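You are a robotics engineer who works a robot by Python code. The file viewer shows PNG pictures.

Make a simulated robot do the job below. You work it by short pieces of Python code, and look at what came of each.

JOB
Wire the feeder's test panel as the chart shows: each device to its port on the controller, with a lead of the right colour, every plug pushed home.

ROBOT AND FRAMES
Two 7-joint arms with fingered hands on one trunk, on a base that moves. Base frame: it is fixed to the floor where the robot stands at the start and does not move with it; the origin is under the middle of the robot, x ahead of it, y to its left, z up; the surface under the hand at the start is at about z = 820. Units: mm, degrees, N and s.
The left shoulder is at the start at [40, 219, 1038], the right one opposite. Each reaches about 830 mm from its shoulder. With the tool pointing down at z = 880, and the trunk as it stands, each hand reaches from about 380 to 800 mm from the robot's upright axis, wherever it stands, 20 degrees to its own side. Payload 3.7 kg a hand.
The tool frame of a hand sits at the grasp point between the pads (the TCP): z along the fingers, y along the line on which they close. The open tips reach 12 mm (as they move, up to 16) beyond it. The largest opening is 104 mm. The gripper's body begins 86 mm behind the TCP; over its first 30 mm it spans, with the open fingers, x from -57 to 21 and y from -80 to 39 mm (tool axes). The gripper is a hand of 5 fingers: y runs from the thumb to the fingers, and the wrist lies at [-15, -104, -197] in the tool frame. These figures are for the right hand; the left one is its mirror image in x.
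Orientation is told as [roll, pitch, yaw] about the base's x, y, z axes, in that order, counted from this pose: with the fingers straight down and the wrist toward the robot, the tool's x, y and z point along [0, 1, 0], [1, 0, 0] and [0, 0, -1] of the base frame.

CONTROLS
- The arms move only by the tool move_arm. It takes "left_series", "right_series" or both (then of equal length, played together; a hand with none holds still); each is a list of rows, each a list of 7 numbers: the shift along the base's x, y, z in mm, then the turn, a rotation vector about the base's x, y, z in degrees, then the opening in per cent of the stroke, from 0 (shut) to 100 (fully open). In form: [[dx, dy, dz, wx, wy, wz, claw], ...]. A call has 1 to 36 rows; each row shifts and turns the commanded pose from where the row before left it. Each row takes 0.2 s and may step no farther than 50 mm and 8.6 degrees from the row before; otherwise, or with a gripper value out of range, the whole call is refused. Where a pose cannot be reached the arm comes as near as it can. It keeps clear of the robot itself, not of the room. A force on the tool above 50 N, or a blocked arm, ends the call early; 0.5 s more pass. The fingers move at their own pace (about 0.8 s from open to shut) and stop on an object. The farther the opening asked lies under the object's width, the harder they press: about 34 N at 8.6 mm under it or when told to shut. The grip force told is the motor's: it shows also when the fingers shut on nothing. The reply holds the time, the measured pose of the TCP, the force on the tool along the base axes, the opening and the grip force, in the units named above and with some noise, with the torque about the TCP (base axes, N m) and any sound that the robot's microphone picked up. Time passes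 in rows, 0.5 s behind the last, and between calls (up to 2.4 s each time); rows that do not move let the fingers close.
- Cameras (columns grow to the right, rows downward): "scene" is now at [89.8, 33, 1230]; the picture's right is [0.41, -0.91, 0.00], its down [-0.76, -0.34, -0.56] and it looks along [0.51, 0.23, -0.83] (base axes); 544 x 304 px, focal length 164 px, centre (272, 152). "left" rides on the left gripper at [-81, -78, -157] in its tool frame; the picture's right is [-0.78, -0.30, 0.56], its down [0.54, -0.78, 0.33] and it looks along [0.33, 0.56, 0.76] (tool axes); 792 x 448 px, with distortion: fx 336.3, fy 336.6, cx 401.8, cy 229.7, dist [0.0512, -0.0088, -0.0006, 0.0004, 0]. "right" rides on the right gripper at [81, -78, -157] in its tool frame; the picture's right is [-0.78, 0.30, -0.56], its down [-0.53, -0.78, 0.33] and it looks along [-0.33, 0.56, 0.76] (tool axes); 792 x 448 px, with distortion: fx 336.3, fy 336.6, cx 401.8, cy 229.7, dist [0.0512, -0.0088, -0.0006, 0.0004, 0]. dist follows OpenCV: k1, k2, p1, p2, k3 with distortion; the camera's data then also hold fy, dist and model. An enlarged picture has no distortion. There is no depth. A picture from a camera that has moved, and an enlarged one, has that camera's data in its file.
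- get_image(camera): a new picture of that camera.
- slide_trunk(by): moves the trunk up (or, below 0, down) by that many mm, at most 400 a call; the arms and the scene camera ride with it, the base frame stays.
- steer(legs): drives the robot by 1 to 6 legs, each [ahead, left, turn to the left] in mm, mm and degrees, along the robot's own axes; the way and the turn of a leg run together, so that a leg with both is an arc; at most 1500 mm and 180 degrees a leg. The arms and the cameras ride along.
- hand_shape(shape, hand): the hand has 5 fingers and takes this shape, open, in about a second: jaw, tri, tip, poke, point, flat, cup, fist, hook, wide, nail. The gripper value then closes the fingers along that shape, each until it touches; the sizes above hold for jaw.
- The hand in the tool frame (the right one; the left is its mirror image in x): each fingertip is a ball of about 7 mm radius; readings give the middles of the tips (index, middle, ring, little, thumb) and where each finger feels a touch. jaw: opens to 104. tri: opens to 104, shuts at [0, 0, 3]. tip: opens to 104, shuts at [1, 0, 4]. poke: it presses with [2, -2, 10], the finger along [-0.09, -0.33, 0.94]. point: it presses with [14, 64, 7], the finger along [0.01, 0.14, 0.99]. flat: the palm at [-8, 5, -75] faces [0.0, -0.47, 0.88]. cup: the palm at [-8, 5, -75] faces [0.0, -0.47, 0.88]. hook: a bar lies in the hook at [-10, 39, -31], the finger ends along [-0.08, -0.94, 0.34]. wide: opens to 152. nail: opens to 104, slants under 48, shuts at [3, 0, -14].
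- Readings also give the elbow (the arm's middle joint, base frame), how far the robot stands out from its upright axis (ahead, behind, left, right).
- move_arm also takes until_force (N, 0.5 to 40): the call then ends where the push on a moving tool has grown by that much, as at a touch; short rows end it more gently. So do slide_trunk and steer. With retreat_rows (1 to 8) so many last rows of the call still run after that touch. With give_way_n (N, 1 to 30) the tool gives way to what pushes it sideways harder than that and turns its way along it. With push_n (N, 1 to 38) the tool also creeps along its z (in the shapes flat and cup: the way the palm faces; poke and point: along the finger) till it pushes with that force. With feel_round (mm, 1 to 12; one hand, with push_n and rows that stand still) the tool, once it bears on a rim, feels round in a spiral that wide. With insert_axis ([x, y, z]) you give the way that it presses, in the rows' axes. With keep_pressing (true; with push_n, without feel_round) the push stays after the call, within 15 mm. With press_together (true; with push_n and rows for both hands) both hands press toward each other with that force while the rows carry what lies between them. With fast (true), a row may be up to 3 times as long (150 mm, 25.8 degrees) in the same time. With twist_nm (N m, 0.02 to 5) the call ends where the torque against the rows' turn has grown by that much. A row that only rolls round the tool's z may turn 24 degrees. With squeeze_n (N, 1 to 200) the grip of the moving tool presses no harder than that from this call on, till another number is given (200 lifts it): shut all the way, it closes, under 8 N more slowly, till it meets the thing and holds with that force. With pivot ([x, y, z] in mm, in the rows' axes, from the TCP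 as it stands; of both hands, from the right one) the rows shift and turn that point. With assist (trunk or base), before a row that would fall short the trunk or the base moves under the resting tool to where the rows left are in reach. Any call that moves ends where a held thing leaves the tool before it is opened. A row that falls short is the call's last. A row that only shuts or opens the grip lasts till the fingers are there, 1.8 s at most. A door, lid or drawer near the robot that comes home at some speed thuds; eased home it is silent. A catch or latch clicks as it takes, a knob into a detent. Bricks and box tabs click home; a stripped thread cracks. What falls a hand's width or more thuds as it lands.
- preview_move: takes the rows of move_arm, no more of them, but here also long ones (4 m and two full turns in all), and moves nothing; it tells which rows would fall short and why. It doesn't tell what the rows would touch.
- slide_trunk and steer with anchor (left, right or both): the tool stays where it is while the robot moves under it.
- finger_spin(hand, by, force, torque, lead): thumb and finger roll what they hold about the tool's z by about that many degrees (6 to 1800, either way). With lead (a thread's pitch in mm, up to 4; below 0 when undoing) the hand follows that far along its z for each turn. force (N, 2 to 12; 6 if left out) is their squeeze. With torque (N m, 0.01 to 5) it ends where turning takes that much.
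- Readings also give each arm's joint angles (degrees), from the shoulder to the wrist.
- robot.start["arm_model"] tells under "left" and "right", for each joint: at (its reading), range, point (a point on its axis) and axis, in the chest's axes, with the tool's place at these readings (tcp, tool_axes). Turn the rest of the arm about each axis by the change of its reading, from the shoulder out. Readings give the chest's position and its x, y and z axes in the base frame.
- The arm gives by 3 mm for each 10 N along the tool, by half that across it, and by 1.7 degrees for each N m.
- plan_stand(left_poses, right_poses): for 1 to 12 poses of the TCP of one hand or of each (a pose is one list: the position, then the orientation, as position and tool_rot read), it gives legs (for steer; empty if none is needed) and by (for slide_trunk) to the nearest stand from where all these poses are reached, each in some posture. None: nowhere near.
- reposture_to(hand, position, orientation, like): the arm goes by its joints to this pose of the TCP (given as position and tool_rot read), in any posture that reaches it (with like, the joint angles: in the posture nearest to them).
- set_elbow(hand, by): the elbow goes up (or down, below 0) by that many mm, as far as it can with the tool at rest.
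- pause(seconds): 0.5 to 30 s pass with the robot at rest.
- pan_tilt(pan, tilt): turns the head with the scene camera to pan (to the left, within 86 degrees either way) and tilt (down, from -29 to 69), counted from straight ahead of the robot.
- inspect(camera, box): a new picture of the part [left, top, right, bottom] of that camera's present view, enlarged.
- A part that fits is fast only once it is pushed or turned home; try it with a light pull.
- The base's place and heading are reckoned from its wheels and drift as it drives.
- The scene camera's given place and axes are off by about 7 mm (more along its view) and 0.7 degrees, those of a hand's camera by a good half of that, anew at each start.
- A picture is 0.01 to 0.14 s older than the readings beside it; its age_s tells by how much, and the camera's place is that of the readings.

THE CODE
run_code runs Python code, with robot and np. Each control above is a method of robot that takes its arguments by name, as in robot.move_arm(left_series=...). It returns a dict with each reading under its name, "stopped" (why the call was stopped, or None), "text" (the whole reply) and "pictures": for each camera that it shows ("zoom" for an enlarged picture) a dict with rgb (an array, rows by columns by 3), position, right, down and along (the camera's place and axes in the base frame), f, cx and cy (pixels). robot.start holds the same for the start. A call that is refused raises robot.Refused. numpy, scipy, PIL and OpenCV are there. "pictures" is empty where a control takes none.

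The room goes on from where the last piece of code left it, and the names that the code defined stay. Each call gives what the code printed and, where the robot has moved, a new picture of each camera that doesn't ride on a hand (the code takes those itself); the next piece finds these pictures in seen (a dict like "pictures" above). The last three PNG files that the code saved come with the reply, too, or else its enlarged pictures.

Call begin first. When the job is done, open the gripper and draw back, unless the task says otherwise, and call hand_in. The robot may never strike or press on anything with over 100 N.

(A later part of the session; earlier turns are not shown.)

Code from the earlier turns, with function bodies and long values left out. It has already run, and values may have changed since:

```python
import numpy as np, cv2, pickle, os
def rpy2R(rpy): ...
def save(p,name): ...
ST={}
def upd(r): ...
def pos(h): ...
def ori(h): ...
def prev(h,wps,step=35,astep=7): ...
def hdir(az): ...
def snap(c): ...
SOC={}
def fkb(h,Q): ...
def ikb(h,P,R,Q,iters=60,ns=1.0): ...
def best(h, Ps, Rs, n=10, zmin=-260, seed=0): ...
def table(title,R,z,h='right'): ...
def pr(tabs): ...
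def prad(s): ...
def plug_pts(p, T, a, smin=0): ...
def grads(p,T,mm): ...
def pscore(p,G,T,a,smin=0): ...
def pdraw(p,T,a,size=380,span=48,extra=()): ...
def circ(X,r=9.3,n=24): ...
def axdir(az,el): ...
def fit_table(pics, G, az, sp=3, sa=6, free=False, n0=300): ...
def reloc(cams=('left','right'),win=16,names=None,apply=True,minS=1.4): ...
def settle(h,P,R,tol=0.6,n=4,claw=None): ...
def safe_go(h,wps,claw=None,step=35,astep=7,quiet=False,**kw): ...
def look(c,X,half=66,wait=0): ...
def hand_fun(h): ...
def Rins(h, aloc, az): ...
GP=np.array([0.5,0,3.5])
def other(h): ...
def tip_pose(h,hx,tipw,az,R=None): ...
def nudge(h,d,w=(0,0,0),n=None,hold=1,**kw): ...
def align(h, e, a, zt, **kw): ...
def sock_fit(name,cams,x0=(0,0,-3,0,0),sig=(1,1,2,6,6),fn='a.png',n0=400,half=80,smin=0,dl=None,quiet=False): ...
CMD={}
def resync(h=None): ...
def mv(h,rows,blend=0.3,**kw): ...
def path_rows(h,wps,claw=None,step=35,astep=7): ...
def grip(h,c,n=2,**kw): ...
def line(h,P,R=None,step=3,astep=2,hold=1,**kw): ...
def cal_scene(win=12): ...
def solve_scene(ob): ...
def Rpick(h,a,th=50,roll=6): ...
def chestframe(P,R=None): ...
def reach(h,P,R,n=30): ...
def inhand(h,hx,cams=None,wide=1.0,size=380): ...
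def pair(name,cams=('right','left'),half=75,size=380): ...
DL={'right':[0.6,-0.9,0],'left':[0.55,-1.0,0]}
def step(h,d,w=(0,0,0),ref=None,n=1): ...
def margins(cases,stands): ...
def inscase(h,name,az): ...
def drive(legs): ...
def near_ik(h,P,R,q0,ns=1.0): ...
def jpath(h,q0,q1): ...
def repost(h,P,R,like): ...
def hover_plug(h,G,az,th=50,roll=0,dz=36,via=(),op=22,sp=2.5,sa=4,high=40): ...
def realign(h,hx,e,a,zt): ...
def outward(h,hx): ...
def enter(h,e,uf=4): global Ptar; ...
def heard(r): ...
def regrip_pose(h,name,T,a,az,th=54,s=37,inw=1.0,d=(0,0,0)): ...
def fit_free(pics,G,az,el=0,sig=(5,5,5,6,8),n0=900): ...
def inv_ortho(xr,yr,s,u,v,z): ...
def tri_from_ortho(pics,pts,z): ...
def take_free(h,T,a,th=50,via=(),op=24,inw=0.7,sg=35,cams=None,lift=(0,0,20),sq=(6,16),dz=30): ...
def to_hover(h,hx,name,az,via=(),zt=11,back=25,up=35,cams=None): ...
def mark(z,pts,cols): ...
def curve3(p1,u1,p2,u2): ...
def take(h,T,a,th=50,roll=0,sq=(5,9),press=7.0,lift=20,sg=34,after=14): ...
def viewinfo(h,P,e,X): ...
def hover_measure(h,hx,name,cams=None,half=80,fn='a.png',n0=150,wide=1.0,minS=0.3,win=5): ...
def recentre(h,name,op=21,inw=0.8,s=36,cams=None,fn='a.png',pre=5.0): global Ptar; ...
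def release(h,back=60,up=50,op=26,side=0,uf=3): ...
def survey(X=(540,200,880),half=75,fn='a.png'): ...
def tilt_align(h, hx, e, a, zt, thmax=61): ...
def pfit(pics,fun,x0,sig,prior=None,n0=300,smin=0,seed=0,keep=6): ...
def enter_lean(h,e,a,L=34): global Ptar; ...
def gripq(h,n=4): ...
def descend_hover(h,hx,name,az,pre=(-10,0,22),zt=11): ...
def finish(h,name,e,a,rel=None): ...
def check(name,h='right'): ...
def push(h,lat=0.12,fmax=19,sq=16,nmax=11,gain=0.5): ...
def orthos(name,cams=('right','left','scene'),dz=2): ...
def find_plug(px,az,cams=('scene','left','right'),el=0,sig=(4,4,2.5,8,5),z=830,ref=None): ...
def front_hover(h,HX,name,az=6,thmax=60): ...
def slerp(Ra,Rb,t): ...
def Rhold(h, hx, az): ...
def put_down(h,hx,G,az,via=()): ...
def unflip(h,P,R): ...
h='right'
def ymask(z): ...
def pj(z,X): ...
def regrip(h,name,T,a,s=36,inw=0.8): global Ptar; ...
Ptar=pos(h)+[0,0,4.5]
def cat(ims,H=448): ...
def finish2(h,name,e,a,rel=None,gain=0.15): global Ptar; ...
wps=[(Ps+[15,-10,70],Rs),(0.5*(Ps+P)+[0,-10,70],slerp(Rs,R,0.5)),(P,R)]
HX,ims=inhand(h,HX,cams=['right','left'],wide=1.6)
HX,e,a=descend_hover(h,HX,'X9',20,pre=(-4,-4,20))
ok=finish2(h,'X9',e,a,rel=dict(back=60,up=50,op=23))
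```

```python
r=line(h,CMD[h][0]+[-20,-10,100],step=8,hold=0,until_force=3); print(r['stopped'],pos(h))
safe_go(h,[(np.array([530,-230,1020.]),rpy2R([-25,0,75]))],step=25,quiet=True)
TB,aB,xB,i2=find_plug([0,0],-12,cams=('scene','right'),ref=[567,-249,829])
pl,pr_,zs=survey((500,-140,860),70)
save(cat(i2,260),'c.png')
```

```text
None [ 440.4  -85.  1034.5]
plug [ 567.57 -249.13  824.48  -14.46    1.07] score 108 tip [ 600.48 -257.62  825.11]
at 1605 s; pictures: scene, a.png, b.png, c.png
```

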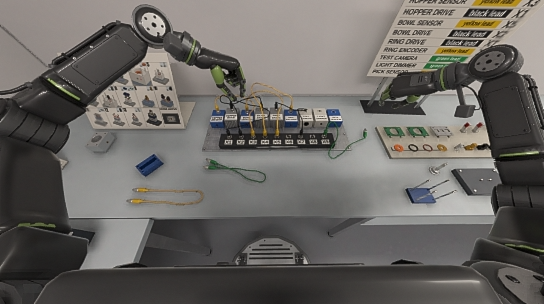

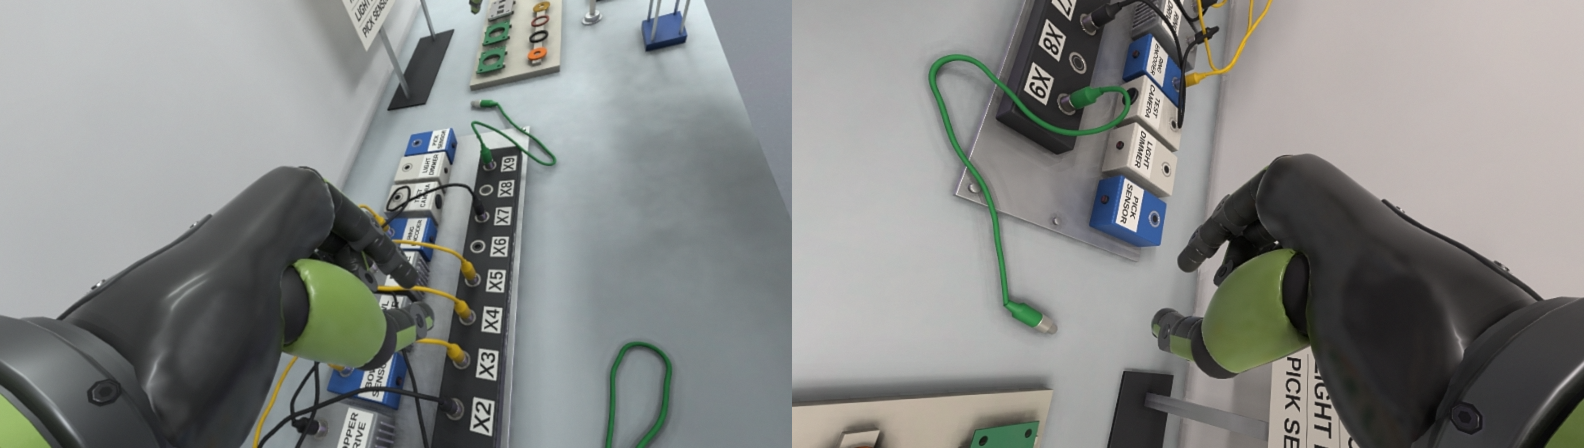

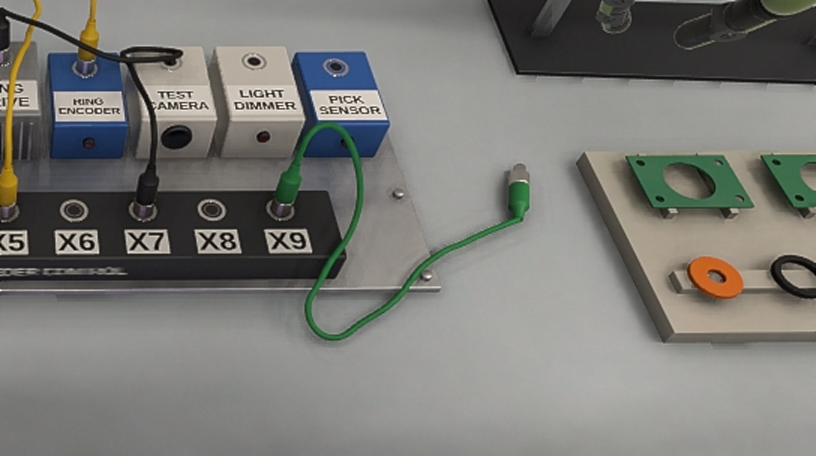

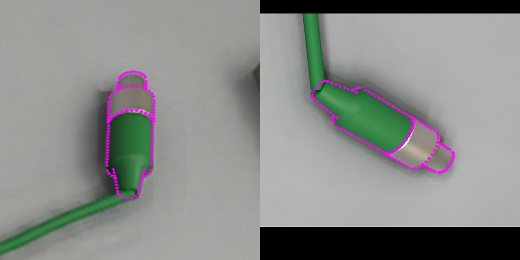

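```python
cases=[]
for G in ((330,-170),(300,-100)):
  for rho in (-25,0,20):
    for psi in (-60,-80):
        cases.append(('%s r%d y%d'%(G,rho,psi),'right',np.array([G[0],G[1],831.]),rpy2R([rho,0,psi])))
cases.append(('pick','right',np.array([567,-249,831.]),rpy2R([-25,0,75])))
cases.append(('pick','right',np.array([567,-249,831.]),rpy2R([0,0,75])))
margins(cases,[(0,0,0),(80,0,0)])
```

```text
stand (ahead,left,up)           (0, 0, 0)     (80, 0, 0)
(330, -170) r-25 y-60            14 (j4 112)       11 (j4 128)
(330, -170) r-25 y-80            15 (j4 103)       13 (j4 120)
(330, -170) r0 y-60              15 (j4 128)        1 (j4 142)
(330, -170) r0 y-80              16 (j4 122)        6 (j4 137)
(330, -170) r20 y-60              7 (j4 136)              -
(330, -170) r20 y-80             11 (j4 132)              -
(300, -100) r-25 y-60            15 (j4 114)       14 (j4 129)
(300, -100) r-25 y-80            16 (j4 107)       16 (j4 123)
(300, -100) r0 y-60              11 (j4 132)              -
(300, -100) r0 y-80              16 (j4 125)        4 (j4 139)
(300, -100) r20 y-60              3 (j4 140)              -
(300, -100) r20 y-80              8 (j4 135)              -
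pick                             56 (j4 59)       62 (j4 81)
pick                                    -       49 (j4 54)
at 1605 s; pictures: none, as the robot has not moved
```

```python
T,a,im=hover_plug('right',[566,-249],-14.5,th=-65,sp=3.5,high=50,dz=40)
save(cat([im,look('scene',pos(h),45)['rgb']],380),'a.png')
hx=np.array([0.5,0.3,4.5,-65,0])
via=[(np.array([550,-245,930.]),Rhold(h,hx,-10)),(np.array([470,-215,965.]),Rhold(h,hx,25)),(np.array([380,-130,965.]),Rhold(h,hx,70))]
Rd=Rhold(h,hx,110); Gd=np.array([320,10,831.])
print(prev(h,via+[(Gd+[0,0,95],Rd),(Gd,Rd)],25,7)['text'][:500])
```

```text
plug [ 565.2  -249.35  -14.36] score 56 q [38.3, 50.6, -20.3, 64.5, 85.9, -68.5, -91.2] elbow [171.3, -316.1, 1036.1]
every row is in reach
right fingertips at the last pose, as now bent (base frame): [[301.0, 4.0, 827.0], [327.0, -1.0, 877.0], [326.0, 11.0, 891.0], [325.0, 18.0, 902.0], [338.0, 17.0, 828.0]]
at 1607 s; pictures: scene, a.png
```

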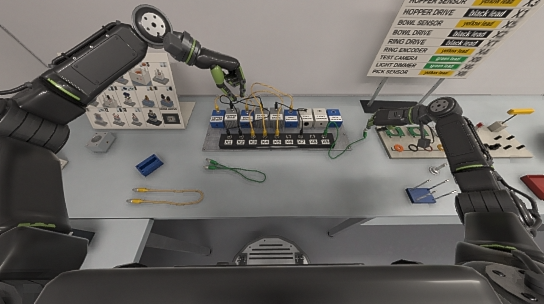

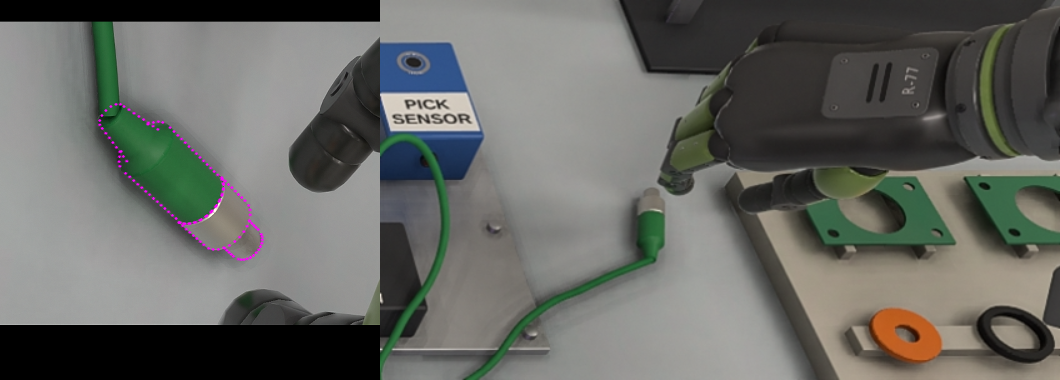

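```python
ok=take('right',T,a,th=-65,after=20)
sp=gripq('right',2); print(ok,sp)
if sp>13:
    put_down(h,hx,(320,10),110,via=via)
    print(ST[h+'_joint angles'])
pl,pr_,zs=survey((420,-60,840),75)
```

```text
touch at [ 562.5 -248.6  832.5] rel [-0.73  0.25  0.62] True rot err [0.   0.   0.06]
pressed [-1.33 -0.15 -0.48] F 6.2 [[3.3, 17.6, 11.8], None, None, None, [3.9, -19.2, 11.9]]
closed 5 16.9 5.1 [[3.3, 12.7, 8.5], None, None, None, [0.8, -7.3, 3.8]] [-0.05, 0.4, 5.87]
closed 9 13.5 9.3 [[2.1, 11.2, 7.2], None, None, None, [0.0, -6.0, 3.4]] [0.3, 1.01, 5.8]
lifted 12.3 3.9 [-0.6, 13.8, 4.4] [0.3, -11.7, 2.8] 
firm 12.5 9.2 [[1.4, 8.1, 3.0], None, None, None, [0.0, -6.1, 2.6]]
  contacts [1.4 8.1 3.1] [ 0.1  -6.35  2.9 ] span 14.5 gf 9.1
True 14.50973810928371
down [ 0.52 -0.34  0.31] True
[71.7, 40.7, -77.7, 95.0, 117.6, -106.3, -143.8]
at 1635 s; pictures: scene, a.png, b.png
```

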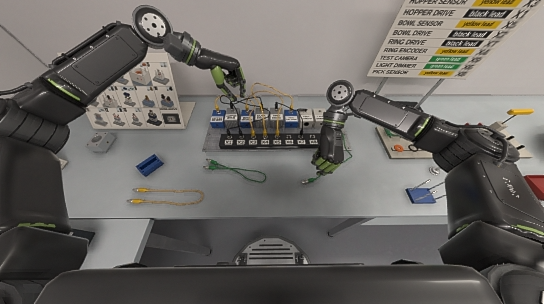

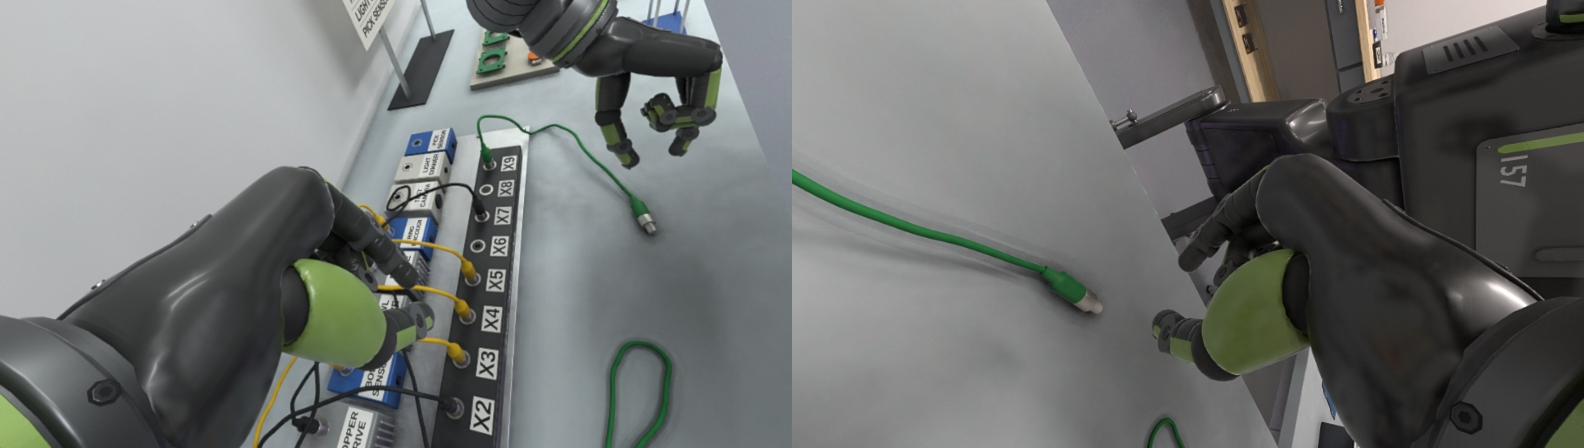

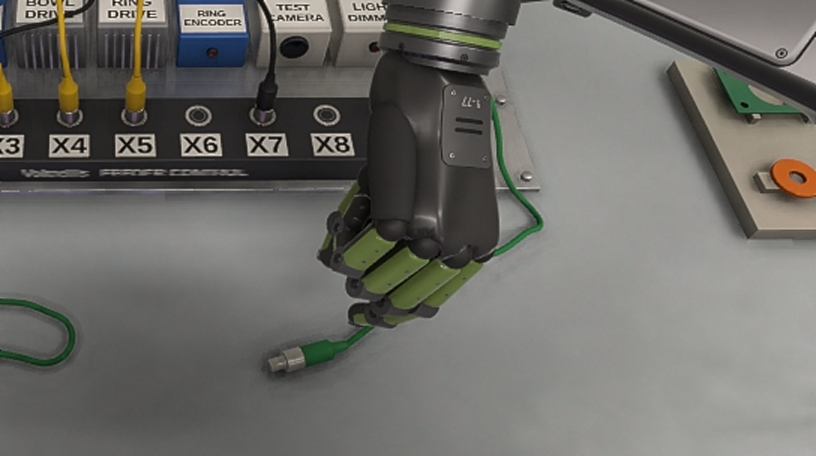

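```python
T,a,x,ims=find_plug([0,0],110,cams=('scene','right'),ref=[320,10,829])
G=T-34*a; az=np.degrees(np.arctan2(a[1],a[0]))%360
via=[(np.array([340,-30,980.]),rpy2R([-10,0,150])),(np.array([340,-30,980.]),rpy2R([15,0,85]))]
T,a,im=hover_plug('right',G[:2],az,sp=3.5,high=60,via=via)
Rp=Rpick(h,a,50,0); Pg=T-34*a-Rp@GP
print(prev(h,[(Pg+[0,0,-5],Rp)],5,3)['text'][:200])
save(cat([im]+ims,380),'a.png')
```

```text
plug [321.34   9.17 827.69 110.58  -0.31] score 101 tip [309.39  41.   827.51]
plug [321.35   8.07 109.61] score 69 q [62.2, 77.1, -99.0, 125.7, 63.8, -12.9, 51.6] elbow [113.0, -383.1, 1140.4]
every row is in reach
right fingertips at the last pose, as now bent (base frame): [[339.0, 12.0, 822.0], [332.0, -33.0, 855.0], [335.0, -51.0, 851.0], [338.0, -63.0, 850.0], [305.0, -1.0, 823.0]]
at 1642 s; pictures: scene, a.png
```

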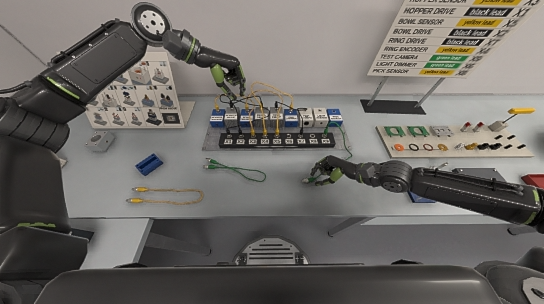

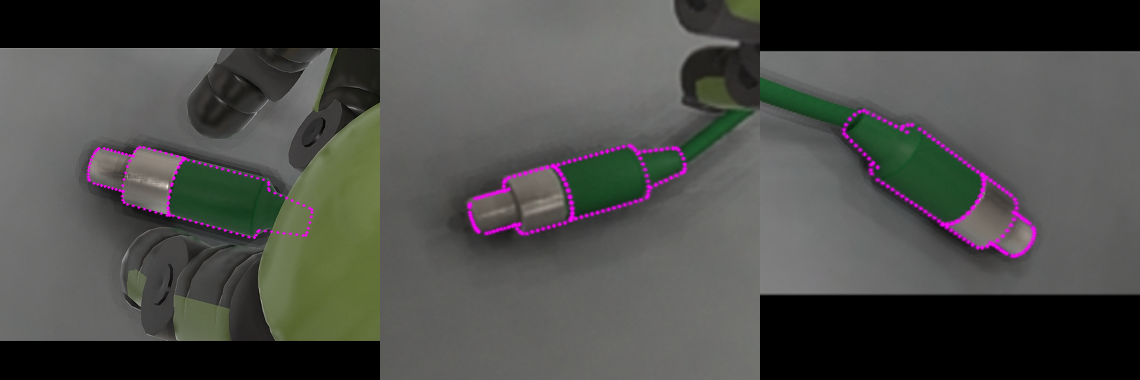

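```python
ok=take('right',T,a,after=20)
print(ok)
gripq('right',3)
HX,ims=inhand('right',[0,0.3,5,50,0],cams=['right'])
save(cat([ims[0],snap('left')['rgb']],380),'a.png')
Tl,al=hand_fun(h)[1](HX); Ri=Rins(h,al,42)
Rs=ori(h); Ps=pos(h)
wps=[(Ps+[10,-5,80],Rs),(np.array([390,0,1040.]),slerp(Rs,Ri,0.5)),(np.array([450,10,1150.]),Ri)]
print(prev(h,wps,20,6)['text'][:400])
```

```text
touch at [324.    4.4 832.1] rel [ 1.43 -0.25  1.24] True rot err [ 0.07 -0.19  0.09]
pressed [-0.27 -1.45 -0.76] F 7.1 [[-4.0, 13.9, 10.5], None, None, None, [-3.0, -14.7, 10.0]]
closed 5 17.8 5.3 [[-2.1, 10.8, 6.8], None, None, None, [-0.9, -11.9, 6.9]] [-0.49, -0.7, 6.66]
closed 9 16.9 9.1 [[-1.0, 8.5, 4.7], None, None, None, [-0.1, -9.2, 5.3]] [-0.32, -0.21, 6.21]
lifted 12.5 4.3 [1.6, 12.9, 3.4] [-0.3, -12.2, 3.2] 
firm 12.9 9.2 [[0.5, 8.6, 2.8], None, None, None, [0.6, -6.1, 3.5]]
True
  contacts [0.77 8.   2.97] [ 1.23 -6.    3.27] span 14.0 gf 9.4
in hand [ 2.35  0.46  4.54 49.36 -6.65] score 56 outward 0.3 held at 36.4 w 12.9 gf 9.0
every row is in reach
right fingertips at the last pose, as now bent (base frame): [[445.0, 21.0, 1149.0], [424.0, -19.0, 1195.0], [432.0, -19.0, 1212.0], [435.0, -18.0, 1223.0], [459.0, 1.0, 1148.0]]
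at 1657 s; pictures: scene, a.png
```

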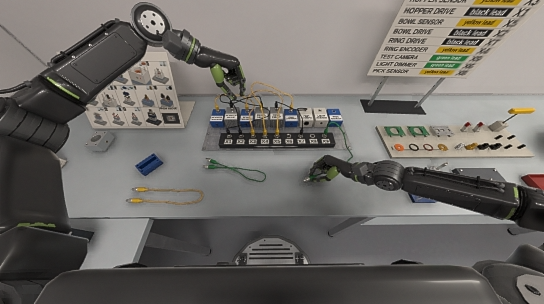

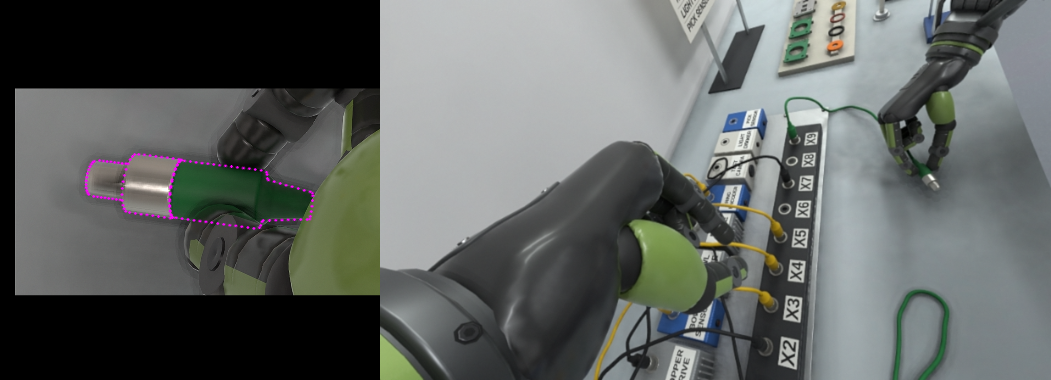

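```python
safe_go('left',[(np.array([475,330,1095.]),rpy2R([-12,-12,-55]))],step=30,quiet=True)
safe_go(h,wps,step=20,astep=6)
drive([[80,0,0]])
IM=reloc(cams=('left',),win=7)
HX,ims=inhand(h,HX,cams=['right'],wide=2)
pl,pr_,zs=survey((580,0,930),75)
save(cat(ims,380),'c.png')
```

```text
(tracking off by [-0.4  5.1  1.1] )
right t 1664.7 P [451.4, 9.5, 1150.2] rpy [-49.2, -6.9, 126.4] F [0.4, 0.2, 0.0] T [0.0, 0.02, -0.04] w 12.9 gf 8.8 q [83.2, 61.7, -63.0, 101.0, 131.9, -61.7, -100.4] 
   > right_touch: [[0.9, 8.2, 3.5], -, -, -, [0.1, -5.0, 3.0]]
   > right joints allow a turn about the tool's z of: [60.0, -120.0]
   elbow [197.6, -343.8, 1172.7]
drive None [28.0, 131.8, 5.0] []
left [-1.21 -0.37  0.  ] 17
reloc [-1.02  0.17  0.04] n 8 res 0.3217530430824004
in hand [ 0.8   0.75  6.06 48.65 -6.61] score 61 outward 2.4 held at 36.2 w 12.9 gf 9.8
at 1669 s; pictures: scene, a.png, b.png, c.png
```

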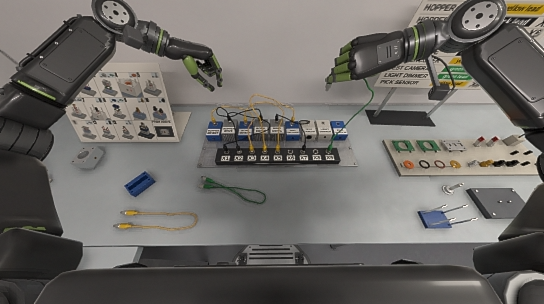

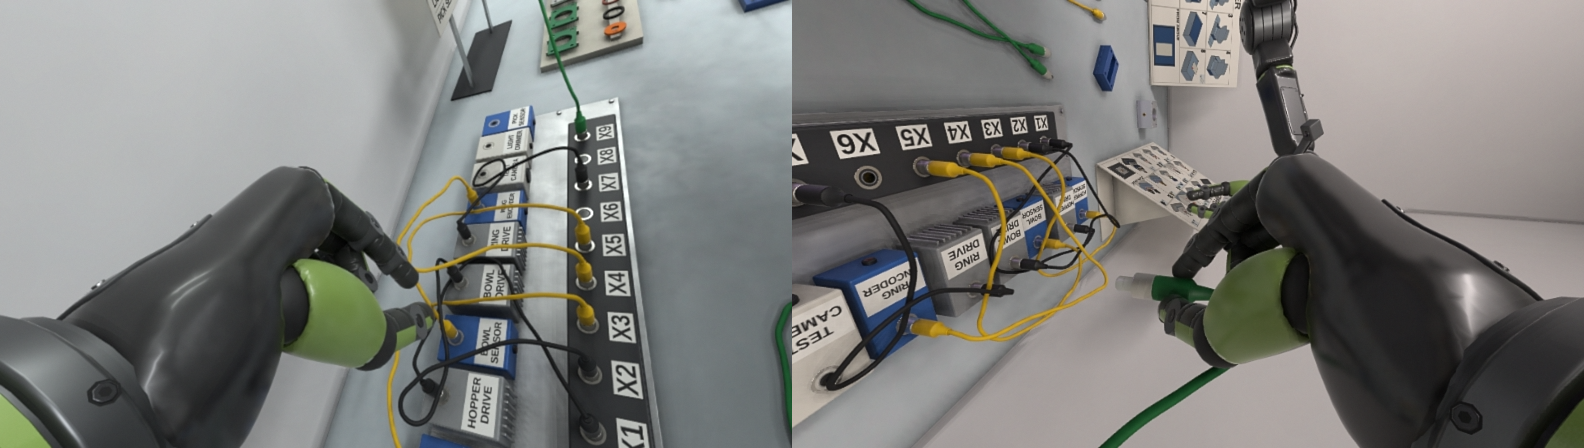

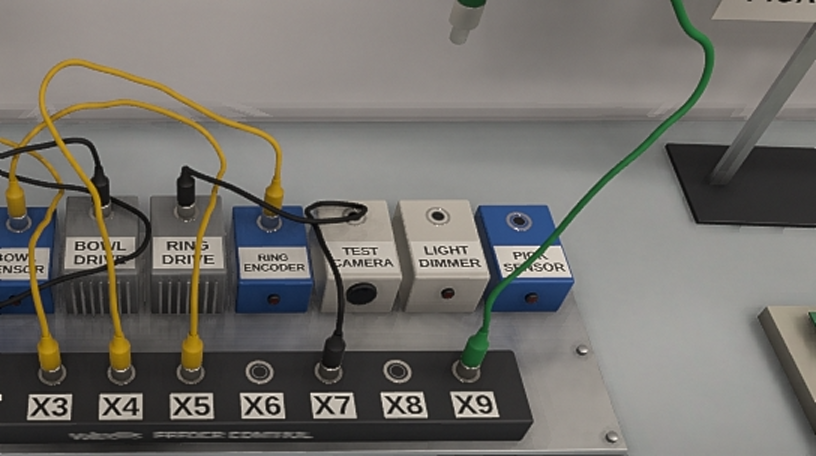

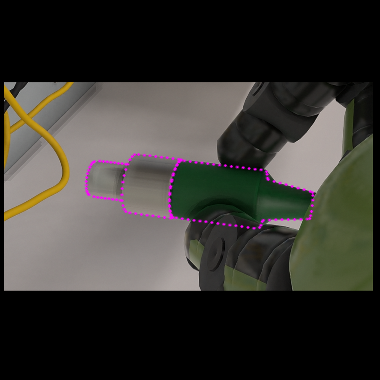

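```python
P,R=tip_pose(h,HX,SOC['D7']+[0,0,11],42); print(P)
safe_go(h,[(np.array([600,150,1120.]),R),(np.array([655,150,1060.]),R),(np.array([665,100,1020.]),R),(P+[8,10,80],R)],step=16,astep=6)
HX,ims=inhand(h,HX,cams=['right','left'],wide=2)
pl,pr_,zs=survey((610,0,920),60)
save(cat(ims+orthos('D7'),336),'c.png')
```

```text
[644.86  20.55 920.31]
right t 1674.3 P [652.7, 30.2, 999.8] rpy [-48.6, -6.7, 126.4] F [0.1, 0.1, -0.1] T [0.02, 0.05, 0.01] w 11.5 gf 9.1 q [70.0, 42.0, -63.5, 67.5, 127.9, -64.9, -125.7] 
   > right_touch: [[-0.2, 7.6, 3.9], -, -, -, [-0.5, -6.9, 3.5]]
   > right joints allow a turn about the tool's z of: [110.0, -90.0]
   elbow [339.6, -258.1, 1107.9]
in hand [ 0.29  1.    7.45 47.4  -3.66] score 118 outward 3.4 held at 36.6 w 11.5 gf 9.7
at 1675 s; pictures: scene, a.png, b.png, c.png
```

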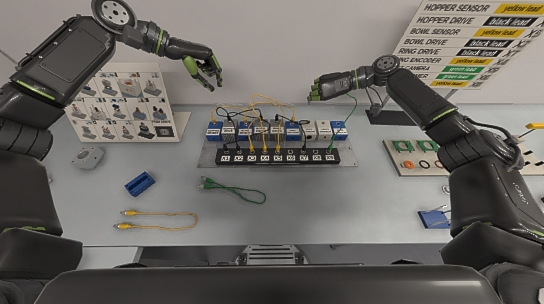

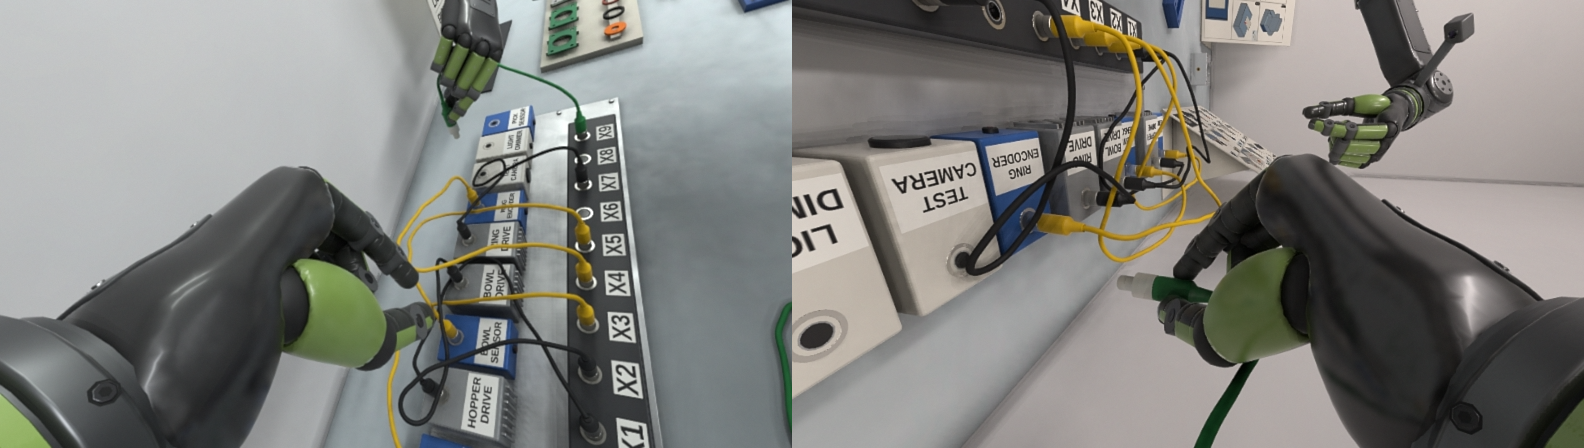

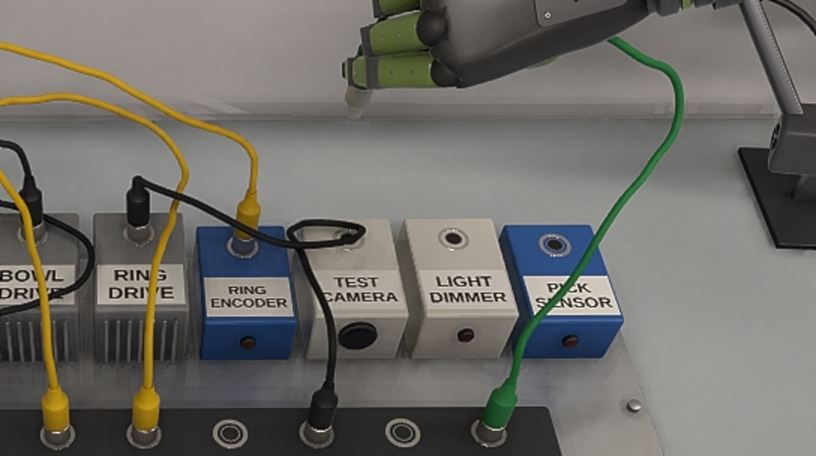

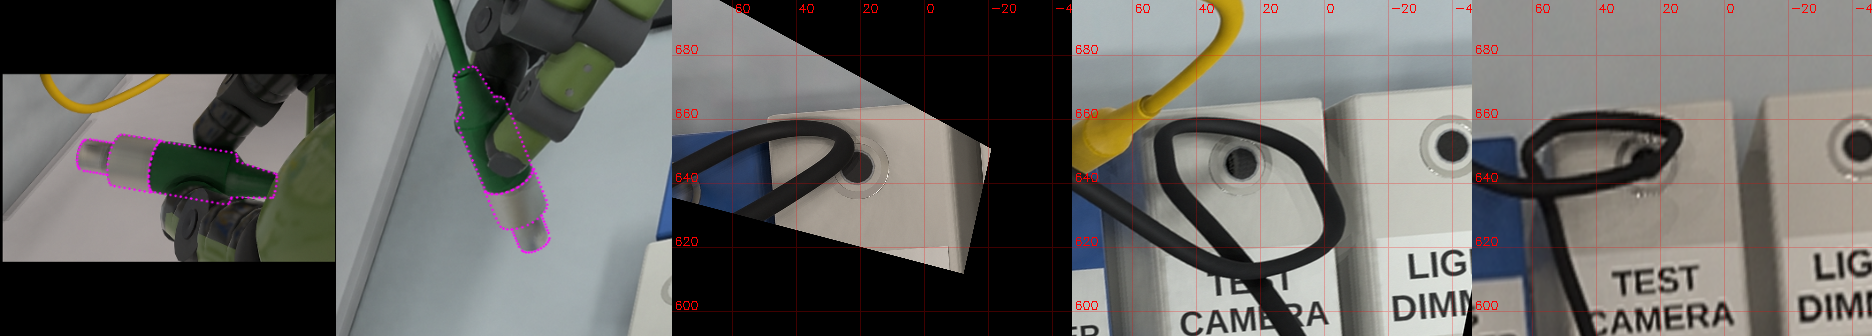

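```python
P,R=tip_pose(h,HX,SOC['D7']+[0,0,8],42)
r=line(h,P+[12,-26,45],R,step=8,hold=0); 
r=line(h,P+[12,-26,0],R,step=5,hold=0,until_force=3); print(r['stopped'],pos(h)-P)
r=line(h,P,R,step=4,hold=1,until_force=3); print(r['stopped'],pos(h)-P)
HX,e,a=hover_measure(h,HX,'D7',wide=1.4); print(outward(h,HX))
save(np.concatenate(orthos('D7'),1),'b.png')
```

```text
None [ 13.56 -24.71  -2.7 ]
None [ 2.56 -0.91  0.4 ]
  ring right 2.00 [0.17 1.98]  ring left 2.77 [-0.24 -0.19]
  hx [-0.64  3.93  8.72 48.08 -3.99] score 109 tip-socket [1.53 0.02 8.69] axis [-0.01 -0.01 -1.  ]
(np.float64(5.133260025689815), np.float64(36.46879244579303))
at 1682 s; pictures: scene, a.png, b.png
```

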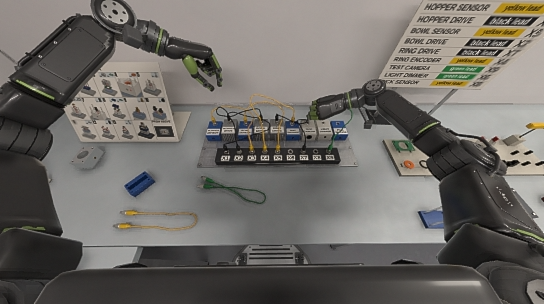

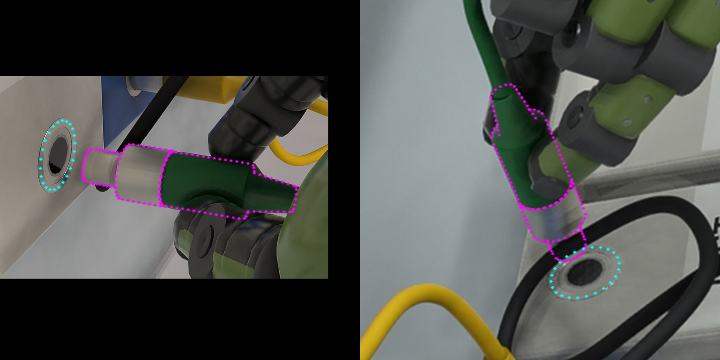

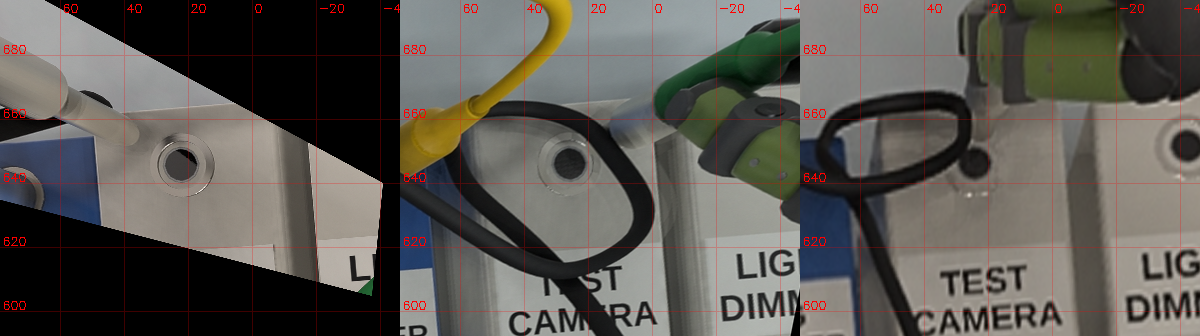

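```python
ok=finish2(h,'D7',e,a,rel=dict(back=60,up=50,op=23)); print(ok)
check('D7')
```

```text
above [-0.27  0.22  3.29] 10.5
  entered [ 0.03 -0.48 -3.71] stopped True [-0.1, -0.3, 0.6] 12.4 5.0
  pre-push 5.4 N at -6.7
  tip-socket [-0.25 -1.03 -6.53] lean x,y [3.31 0.48] score 92
  regrip shift f 6.2 y 0.6 z -1.0
  closed 8.7 7.6 [[1.6, 7.1, 3.2], None, None, None, [1.0, -6.5, 2.4]] [-0.06, 0.07, 0.08]
  tip-socket [ 0.86 -1.8  -6.67] lean x,y [-1.69 -1.07] score 85
  push -6.1:3.0(-0.2,0.0) -7.8:5.7(1.1,0.8) -8.1:7.7(0.7,0.6) -9.5:10.0(1.2,1.0) -9.0:11.4(1.4,1.0) -10.7:12.9(1.5,1.0) -12.6:13.6(1.9,2.2) -16.5:13.3(1.3,4.8) | w 6.5 
False
at 1707 s; pictures: scene, a.png, b.png
```

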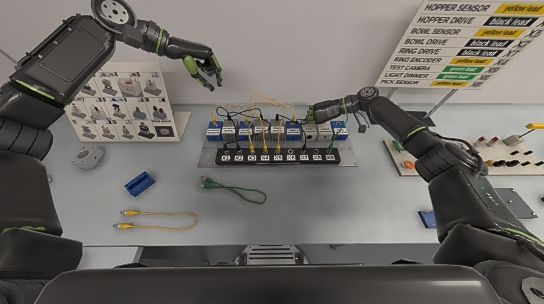

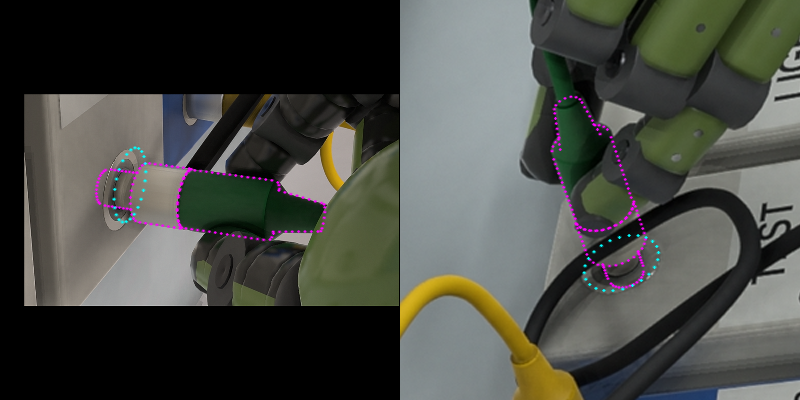

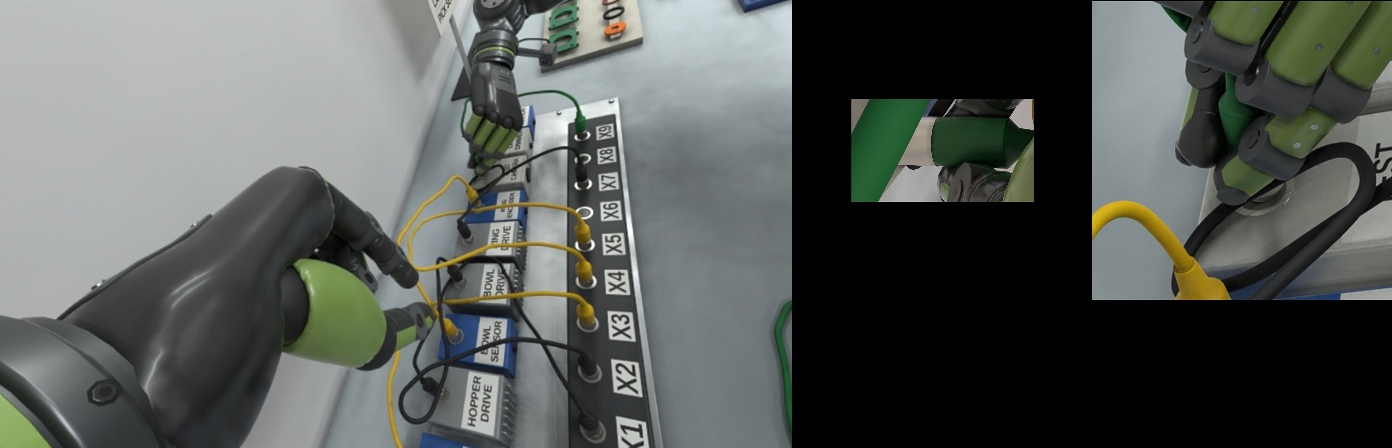

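```python
f_=hdir(42)
d=pos(h)-CMD[h][0]; print(d)
r=nudge(h,d*[1,1,0.9]+[0,0,2],n=2,hold=2,blend=0); print(r[h+'_mean force'],r.get(h+'_touch'))
grip(h,21); resync(h)
r=line(h,Ptar+[0,0,-4]-3*f_,step=3,hold=1,until_force=3); print(r['stopped'],pos(h)-Ptar)
upd(robot.pause(seconds=0.5))
T,a=sock_fit('D7',['right','left'],x0=(0,0,-5,0,0),sig=(0.8,0.8,1.5,6,6),smin=5,dl=DL,n0=500)
save(np.concatenate(pair('D7',(h,'left'),half=45,size=500),1),'b.png')
Gl=ori(h).T@(T-36*a-pos(h)); print('G in tool',Gl,'with DL',ori(h).T@(T-36*a+DL[h]-pos(h)))
```

```text
[4.45 4.01 7.1 ]
[1.65, 2.81, 0.84] [[3.1, 7.4, -1.7], None, None, None, [0.1, -3.1, -6.6]]
None [-1.8 -1.5 -3.4]
  tip-socket [ 0.23 -2.08 -5.57] lean x,y [-0.39  3.47] score 91
G in tool [0.26 1.84 6.12] with DL [-0.6   3.27  7.2 ]
at 1712 s; pictures: scene, a.png, b.png
```

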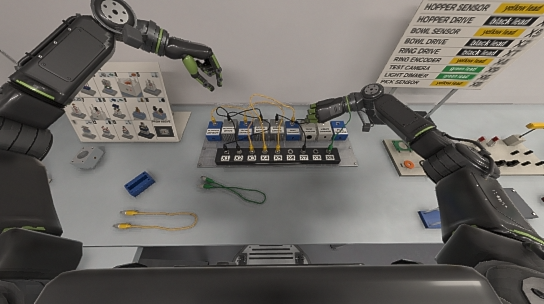

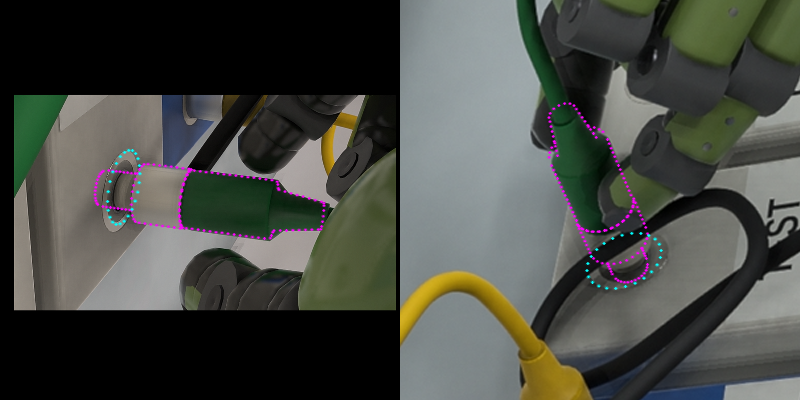

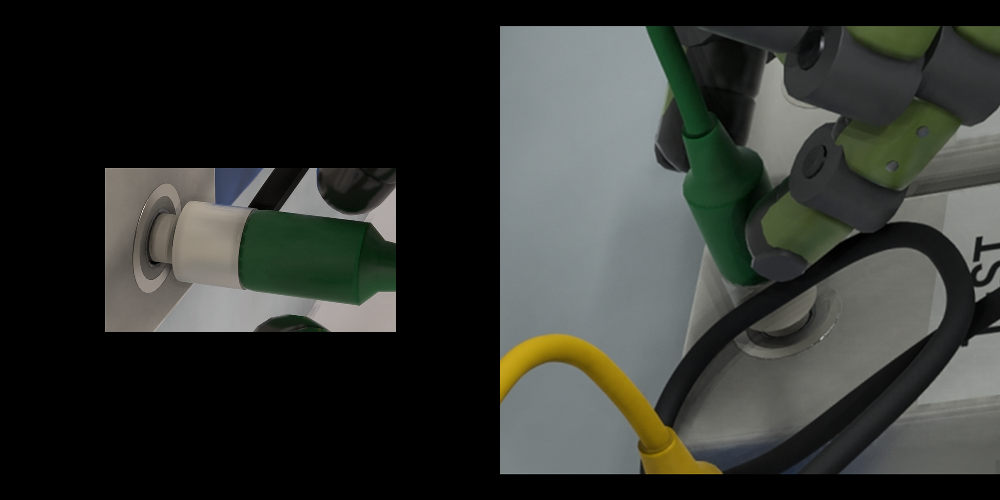

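```python
DL['right']=np.zeros(3)
T,a=sock_fit('D7',['right','left'],x0=(0,0,-5,0,2),sig=(0.8,0.8,1.5,4,4),smin=5,dl=DL,n0=500)
print('G in tool',ori(h).T@(T-36*a-pos(h)))
regrip(h,'D7',T,a,inw=-0.3)
upd(robot.pause(seconds=0.5))
T,a=sock_fit('D7',['right','left'],x0=(0,0,-5,0,0),sig=(0.8,0.8,1.5,4,4),smin=5,dl=DL,n0=400)
print('G in tool',ori(h).T@(T-36*a-pos(h))); gripq(h,2)
```

```text
tip-socket [-0.16 -1.23 -5.09] lean x,y [-0.45  3.43] score 95
G in tool [-0.17  2.77  5.96]
  regrip shift f 2.1 y 2.8 z -1.0
  closed 8.9 7.3 [[0.4, 6.0, 5.2], None, None, None, [-1.2, -8.9, 5.2]] [-0.15, -0.14, 0.53]
  straightened [0.31, -0.46, 0.55]
  tip-socket [-0.36 -1.31 -6.35] lean x,y [2.3 1.3] score 84
G in tool [-0.43 -1.14  6.21]
  contacts [-0.15  5.8   4.8 ] [-0.9  -8.    4.75] span 13.8 gf 7.4
at 1718 s; pictures: scene, a.png
```

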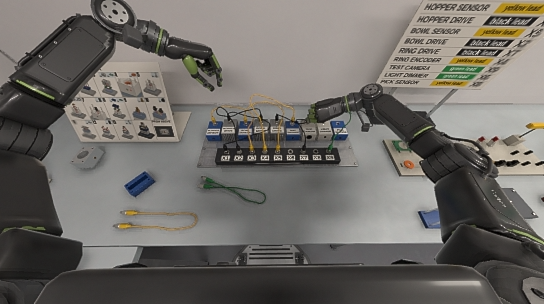

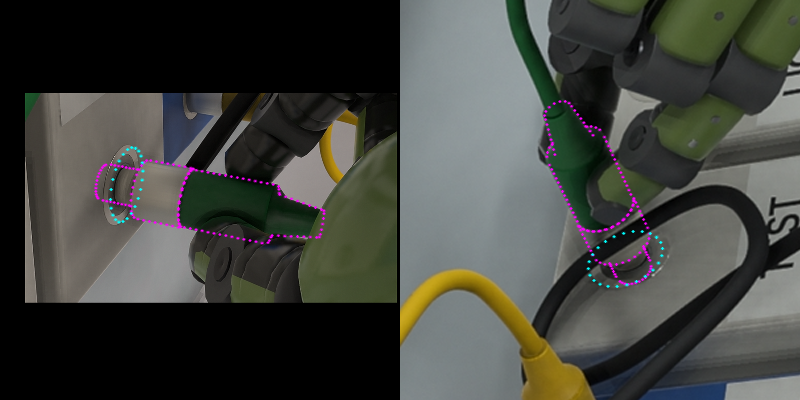

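```python
lean=-a[:2]/-a[2]
nudge(h,np.r_[-0.7*lean*31,0],n=1,hold=1,blend=0)
r=grip(h,0,n=3,squeeze_n=24); print(r[h+'_gripper_force'],r.get(h+'_touch'),r[h+'_mean force'])
Ptar=pos(h)+[0,0,4.5]
ok=push(h,lat=0.1,gain=0.15,sq=24,nmax=8,fmax=17.5); print(ok, ST.get(h+'_touch'))
if ok: release(h,back=60,up=50,op=23)
check('D7')
```

```text
10.6 [[-0.3, 6.1, 4.5], None, None, None, [-0.1, -8.0, 5.1]] [0.1, 0.22, 0.07]
  push -4.6:1.9(0.6,0.1) -6.5:3.8(0.5,-1.5) -8.4:4.8(1.6,-2.6) -7.3:8.0(1.0,-2.5) -8.8:10.9(1.8,-2.4) -9.3:12.9(2.7,-2.3) -10.7:15.3(2.1,-3.4) -11.1:16.0(2.6,-3.8) | w 5.9 
False [[-0.3, 4.8, 4.8], None, None, None, [-6.7, -5.7, 2.3]]
at 1727 s; pictures: scene, b.png
```

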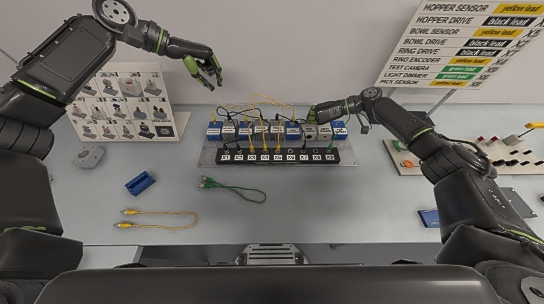

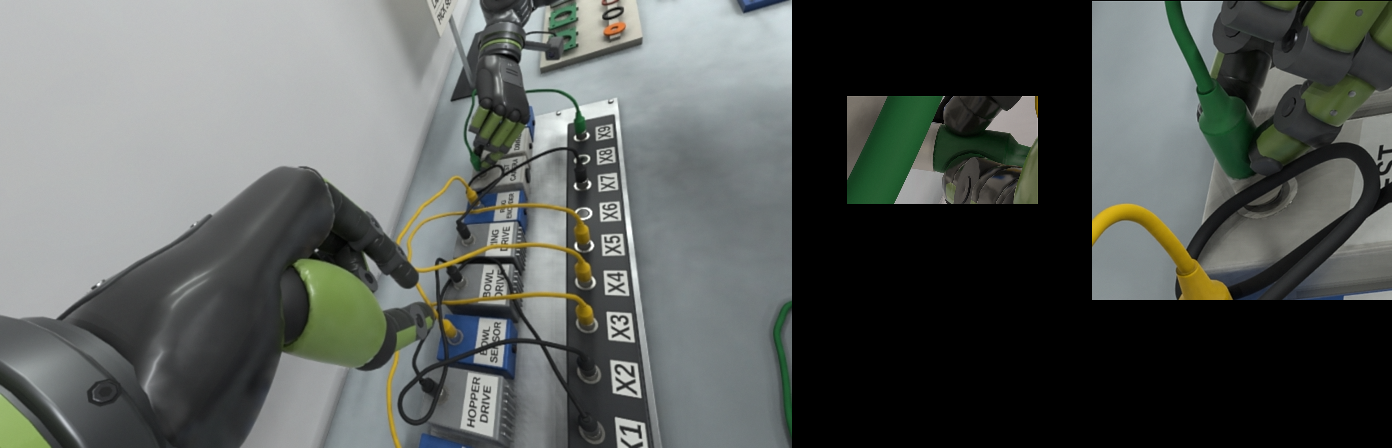

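```python
y_=hdir(132); ok=False
for k in range(4):
    r=nudge(h,-1.3*f_+0.3*y_+[0,0,0.4],n=1,hold=3,blend=0); F=np.array(r[h+'_mean force'])
    print('z %.1f Fz %.1f Fy %.1f Ff %.1f'%((pos(h)-Ptar)[2],F[2],F@y_,F@f_),r.get(h+'_touch')[0],r.get(h+'_touch')[4],heard(r))
    if any('snap' in l for l in heard(r)): ok=True; break
    if F@f_>-0.5: break
T,a=sock_fit('D7',['right','left'],x0=(0,0,-5,4,3),sig=(0.8,0.8,1.5,5,5),smin=5,dl=DL,n0=400)
```

```text
z -12.2 Fz 15.1 Fy 3.3 Ff -3.2 [0.3, 5.1, 5.1] [-7.3, -4.5, 3.0] []
z -12.2 Fz 14.1 Fy 3.0 Ff -2.9 [-0.1, 5.6, 4.6] [-7.2, -4.7, 3.5] []
Traceback (most recent call last):
  File "code222", line 5, in <module>
    print('z %.1f Fz %.1f Fy %.1f Ff %.1f'%((pos(h)-Ptar)[2],F[2],F@y_,F@f_),r.get(h+'_touch')[0],r.get(h+'_touch')[4],heard(r))
                                                                             ~~~~~~~~~~~~~~~~~^^^
TypeError: 'NoneType' object is not subscriptable
at 1730 s; pictures: scene
```

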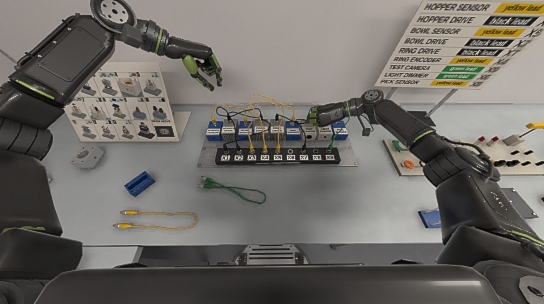

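```python
print(r['text'])
check('D7')
save(cat([look('left',SOC['D7']+[0,0,20],70)['rgb'],snap('right')['rgb']]),'a.png')
```

```text
time: 1730.3
left_position: [554.3, 341.1, 1096.5]
left_tool_rot: [-12.0, -12.1, -54.9]
left_wrist_force: [0.0, 0.6, 1.2]
left_mean force: [-0.4, 0.02, -0.07]
left_torque: [-0.01, 0.0, -0.02]
left_grip_width: 7.4
left_gripper_force: 0.0
left_shape: tip
left_fingertips: [[-1.7, 11.9, 4.0], [9.3, -4.1, -46.8], [24.9, -6.7, -54.8], [35.0, -8.5, -61.8], [0.4, -13.7, 3.3]]
left_joint angles: [85.9, 47.7, -68.1, 80.8, 116.4, -69.0, -26.4]
left_elbow: [254.7, 598.9, 1174.2]
right_position: [638.2, 11.6, 888.0]
right_tool_rot: [-47.3, -3.9, 128.4]
right_wrist_force: [-1.8, -3.3, 0.8]
right_mean force: [-2.86, -2.18, 9.19]
right_torque: [0.02, -0.01, -0.02]
right_grip_width: 1.2
right_gripper_force: 6.5
right_shape: tip
right_fingertips: [[3.8, -7.6, -0.6], [-8.9, -2.9, -46.8], [-25.3, -6.5, -54.5], [-36.3, -7.8, -62.2], [-7.3, -0.2, -1.9]]
right_joint angles: [60.2, 40.6, -64.3, 61.7, 127.4, -64.2, -139.5]
right_elbow: [323.2, -254.4, 1064.4]
right joints allow a turn about the tool's z of: [140.0, -90.0]
trunk travel left (down, up): [-419.0, 53.0]
robot x, y, heading: [27.8, 131.8, 5.0]
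stands out: [615.0, 330.0, 515.0, 485.0]
chest position: [31.9, 134.1, 1181.2]
chest axes: [[0.9963, 0.0854, -0.0023], [-0.0854, 0.9963, 0.0], [0.0023, 0.0002, 1.0]]
head pan, tilt: [-0.1, 54.9]
stopped in row 4 (right hand): the held thing left the tool; the commanded pose is now the measured one
at 1731 s; pictures: scene, b.png, a.png
```

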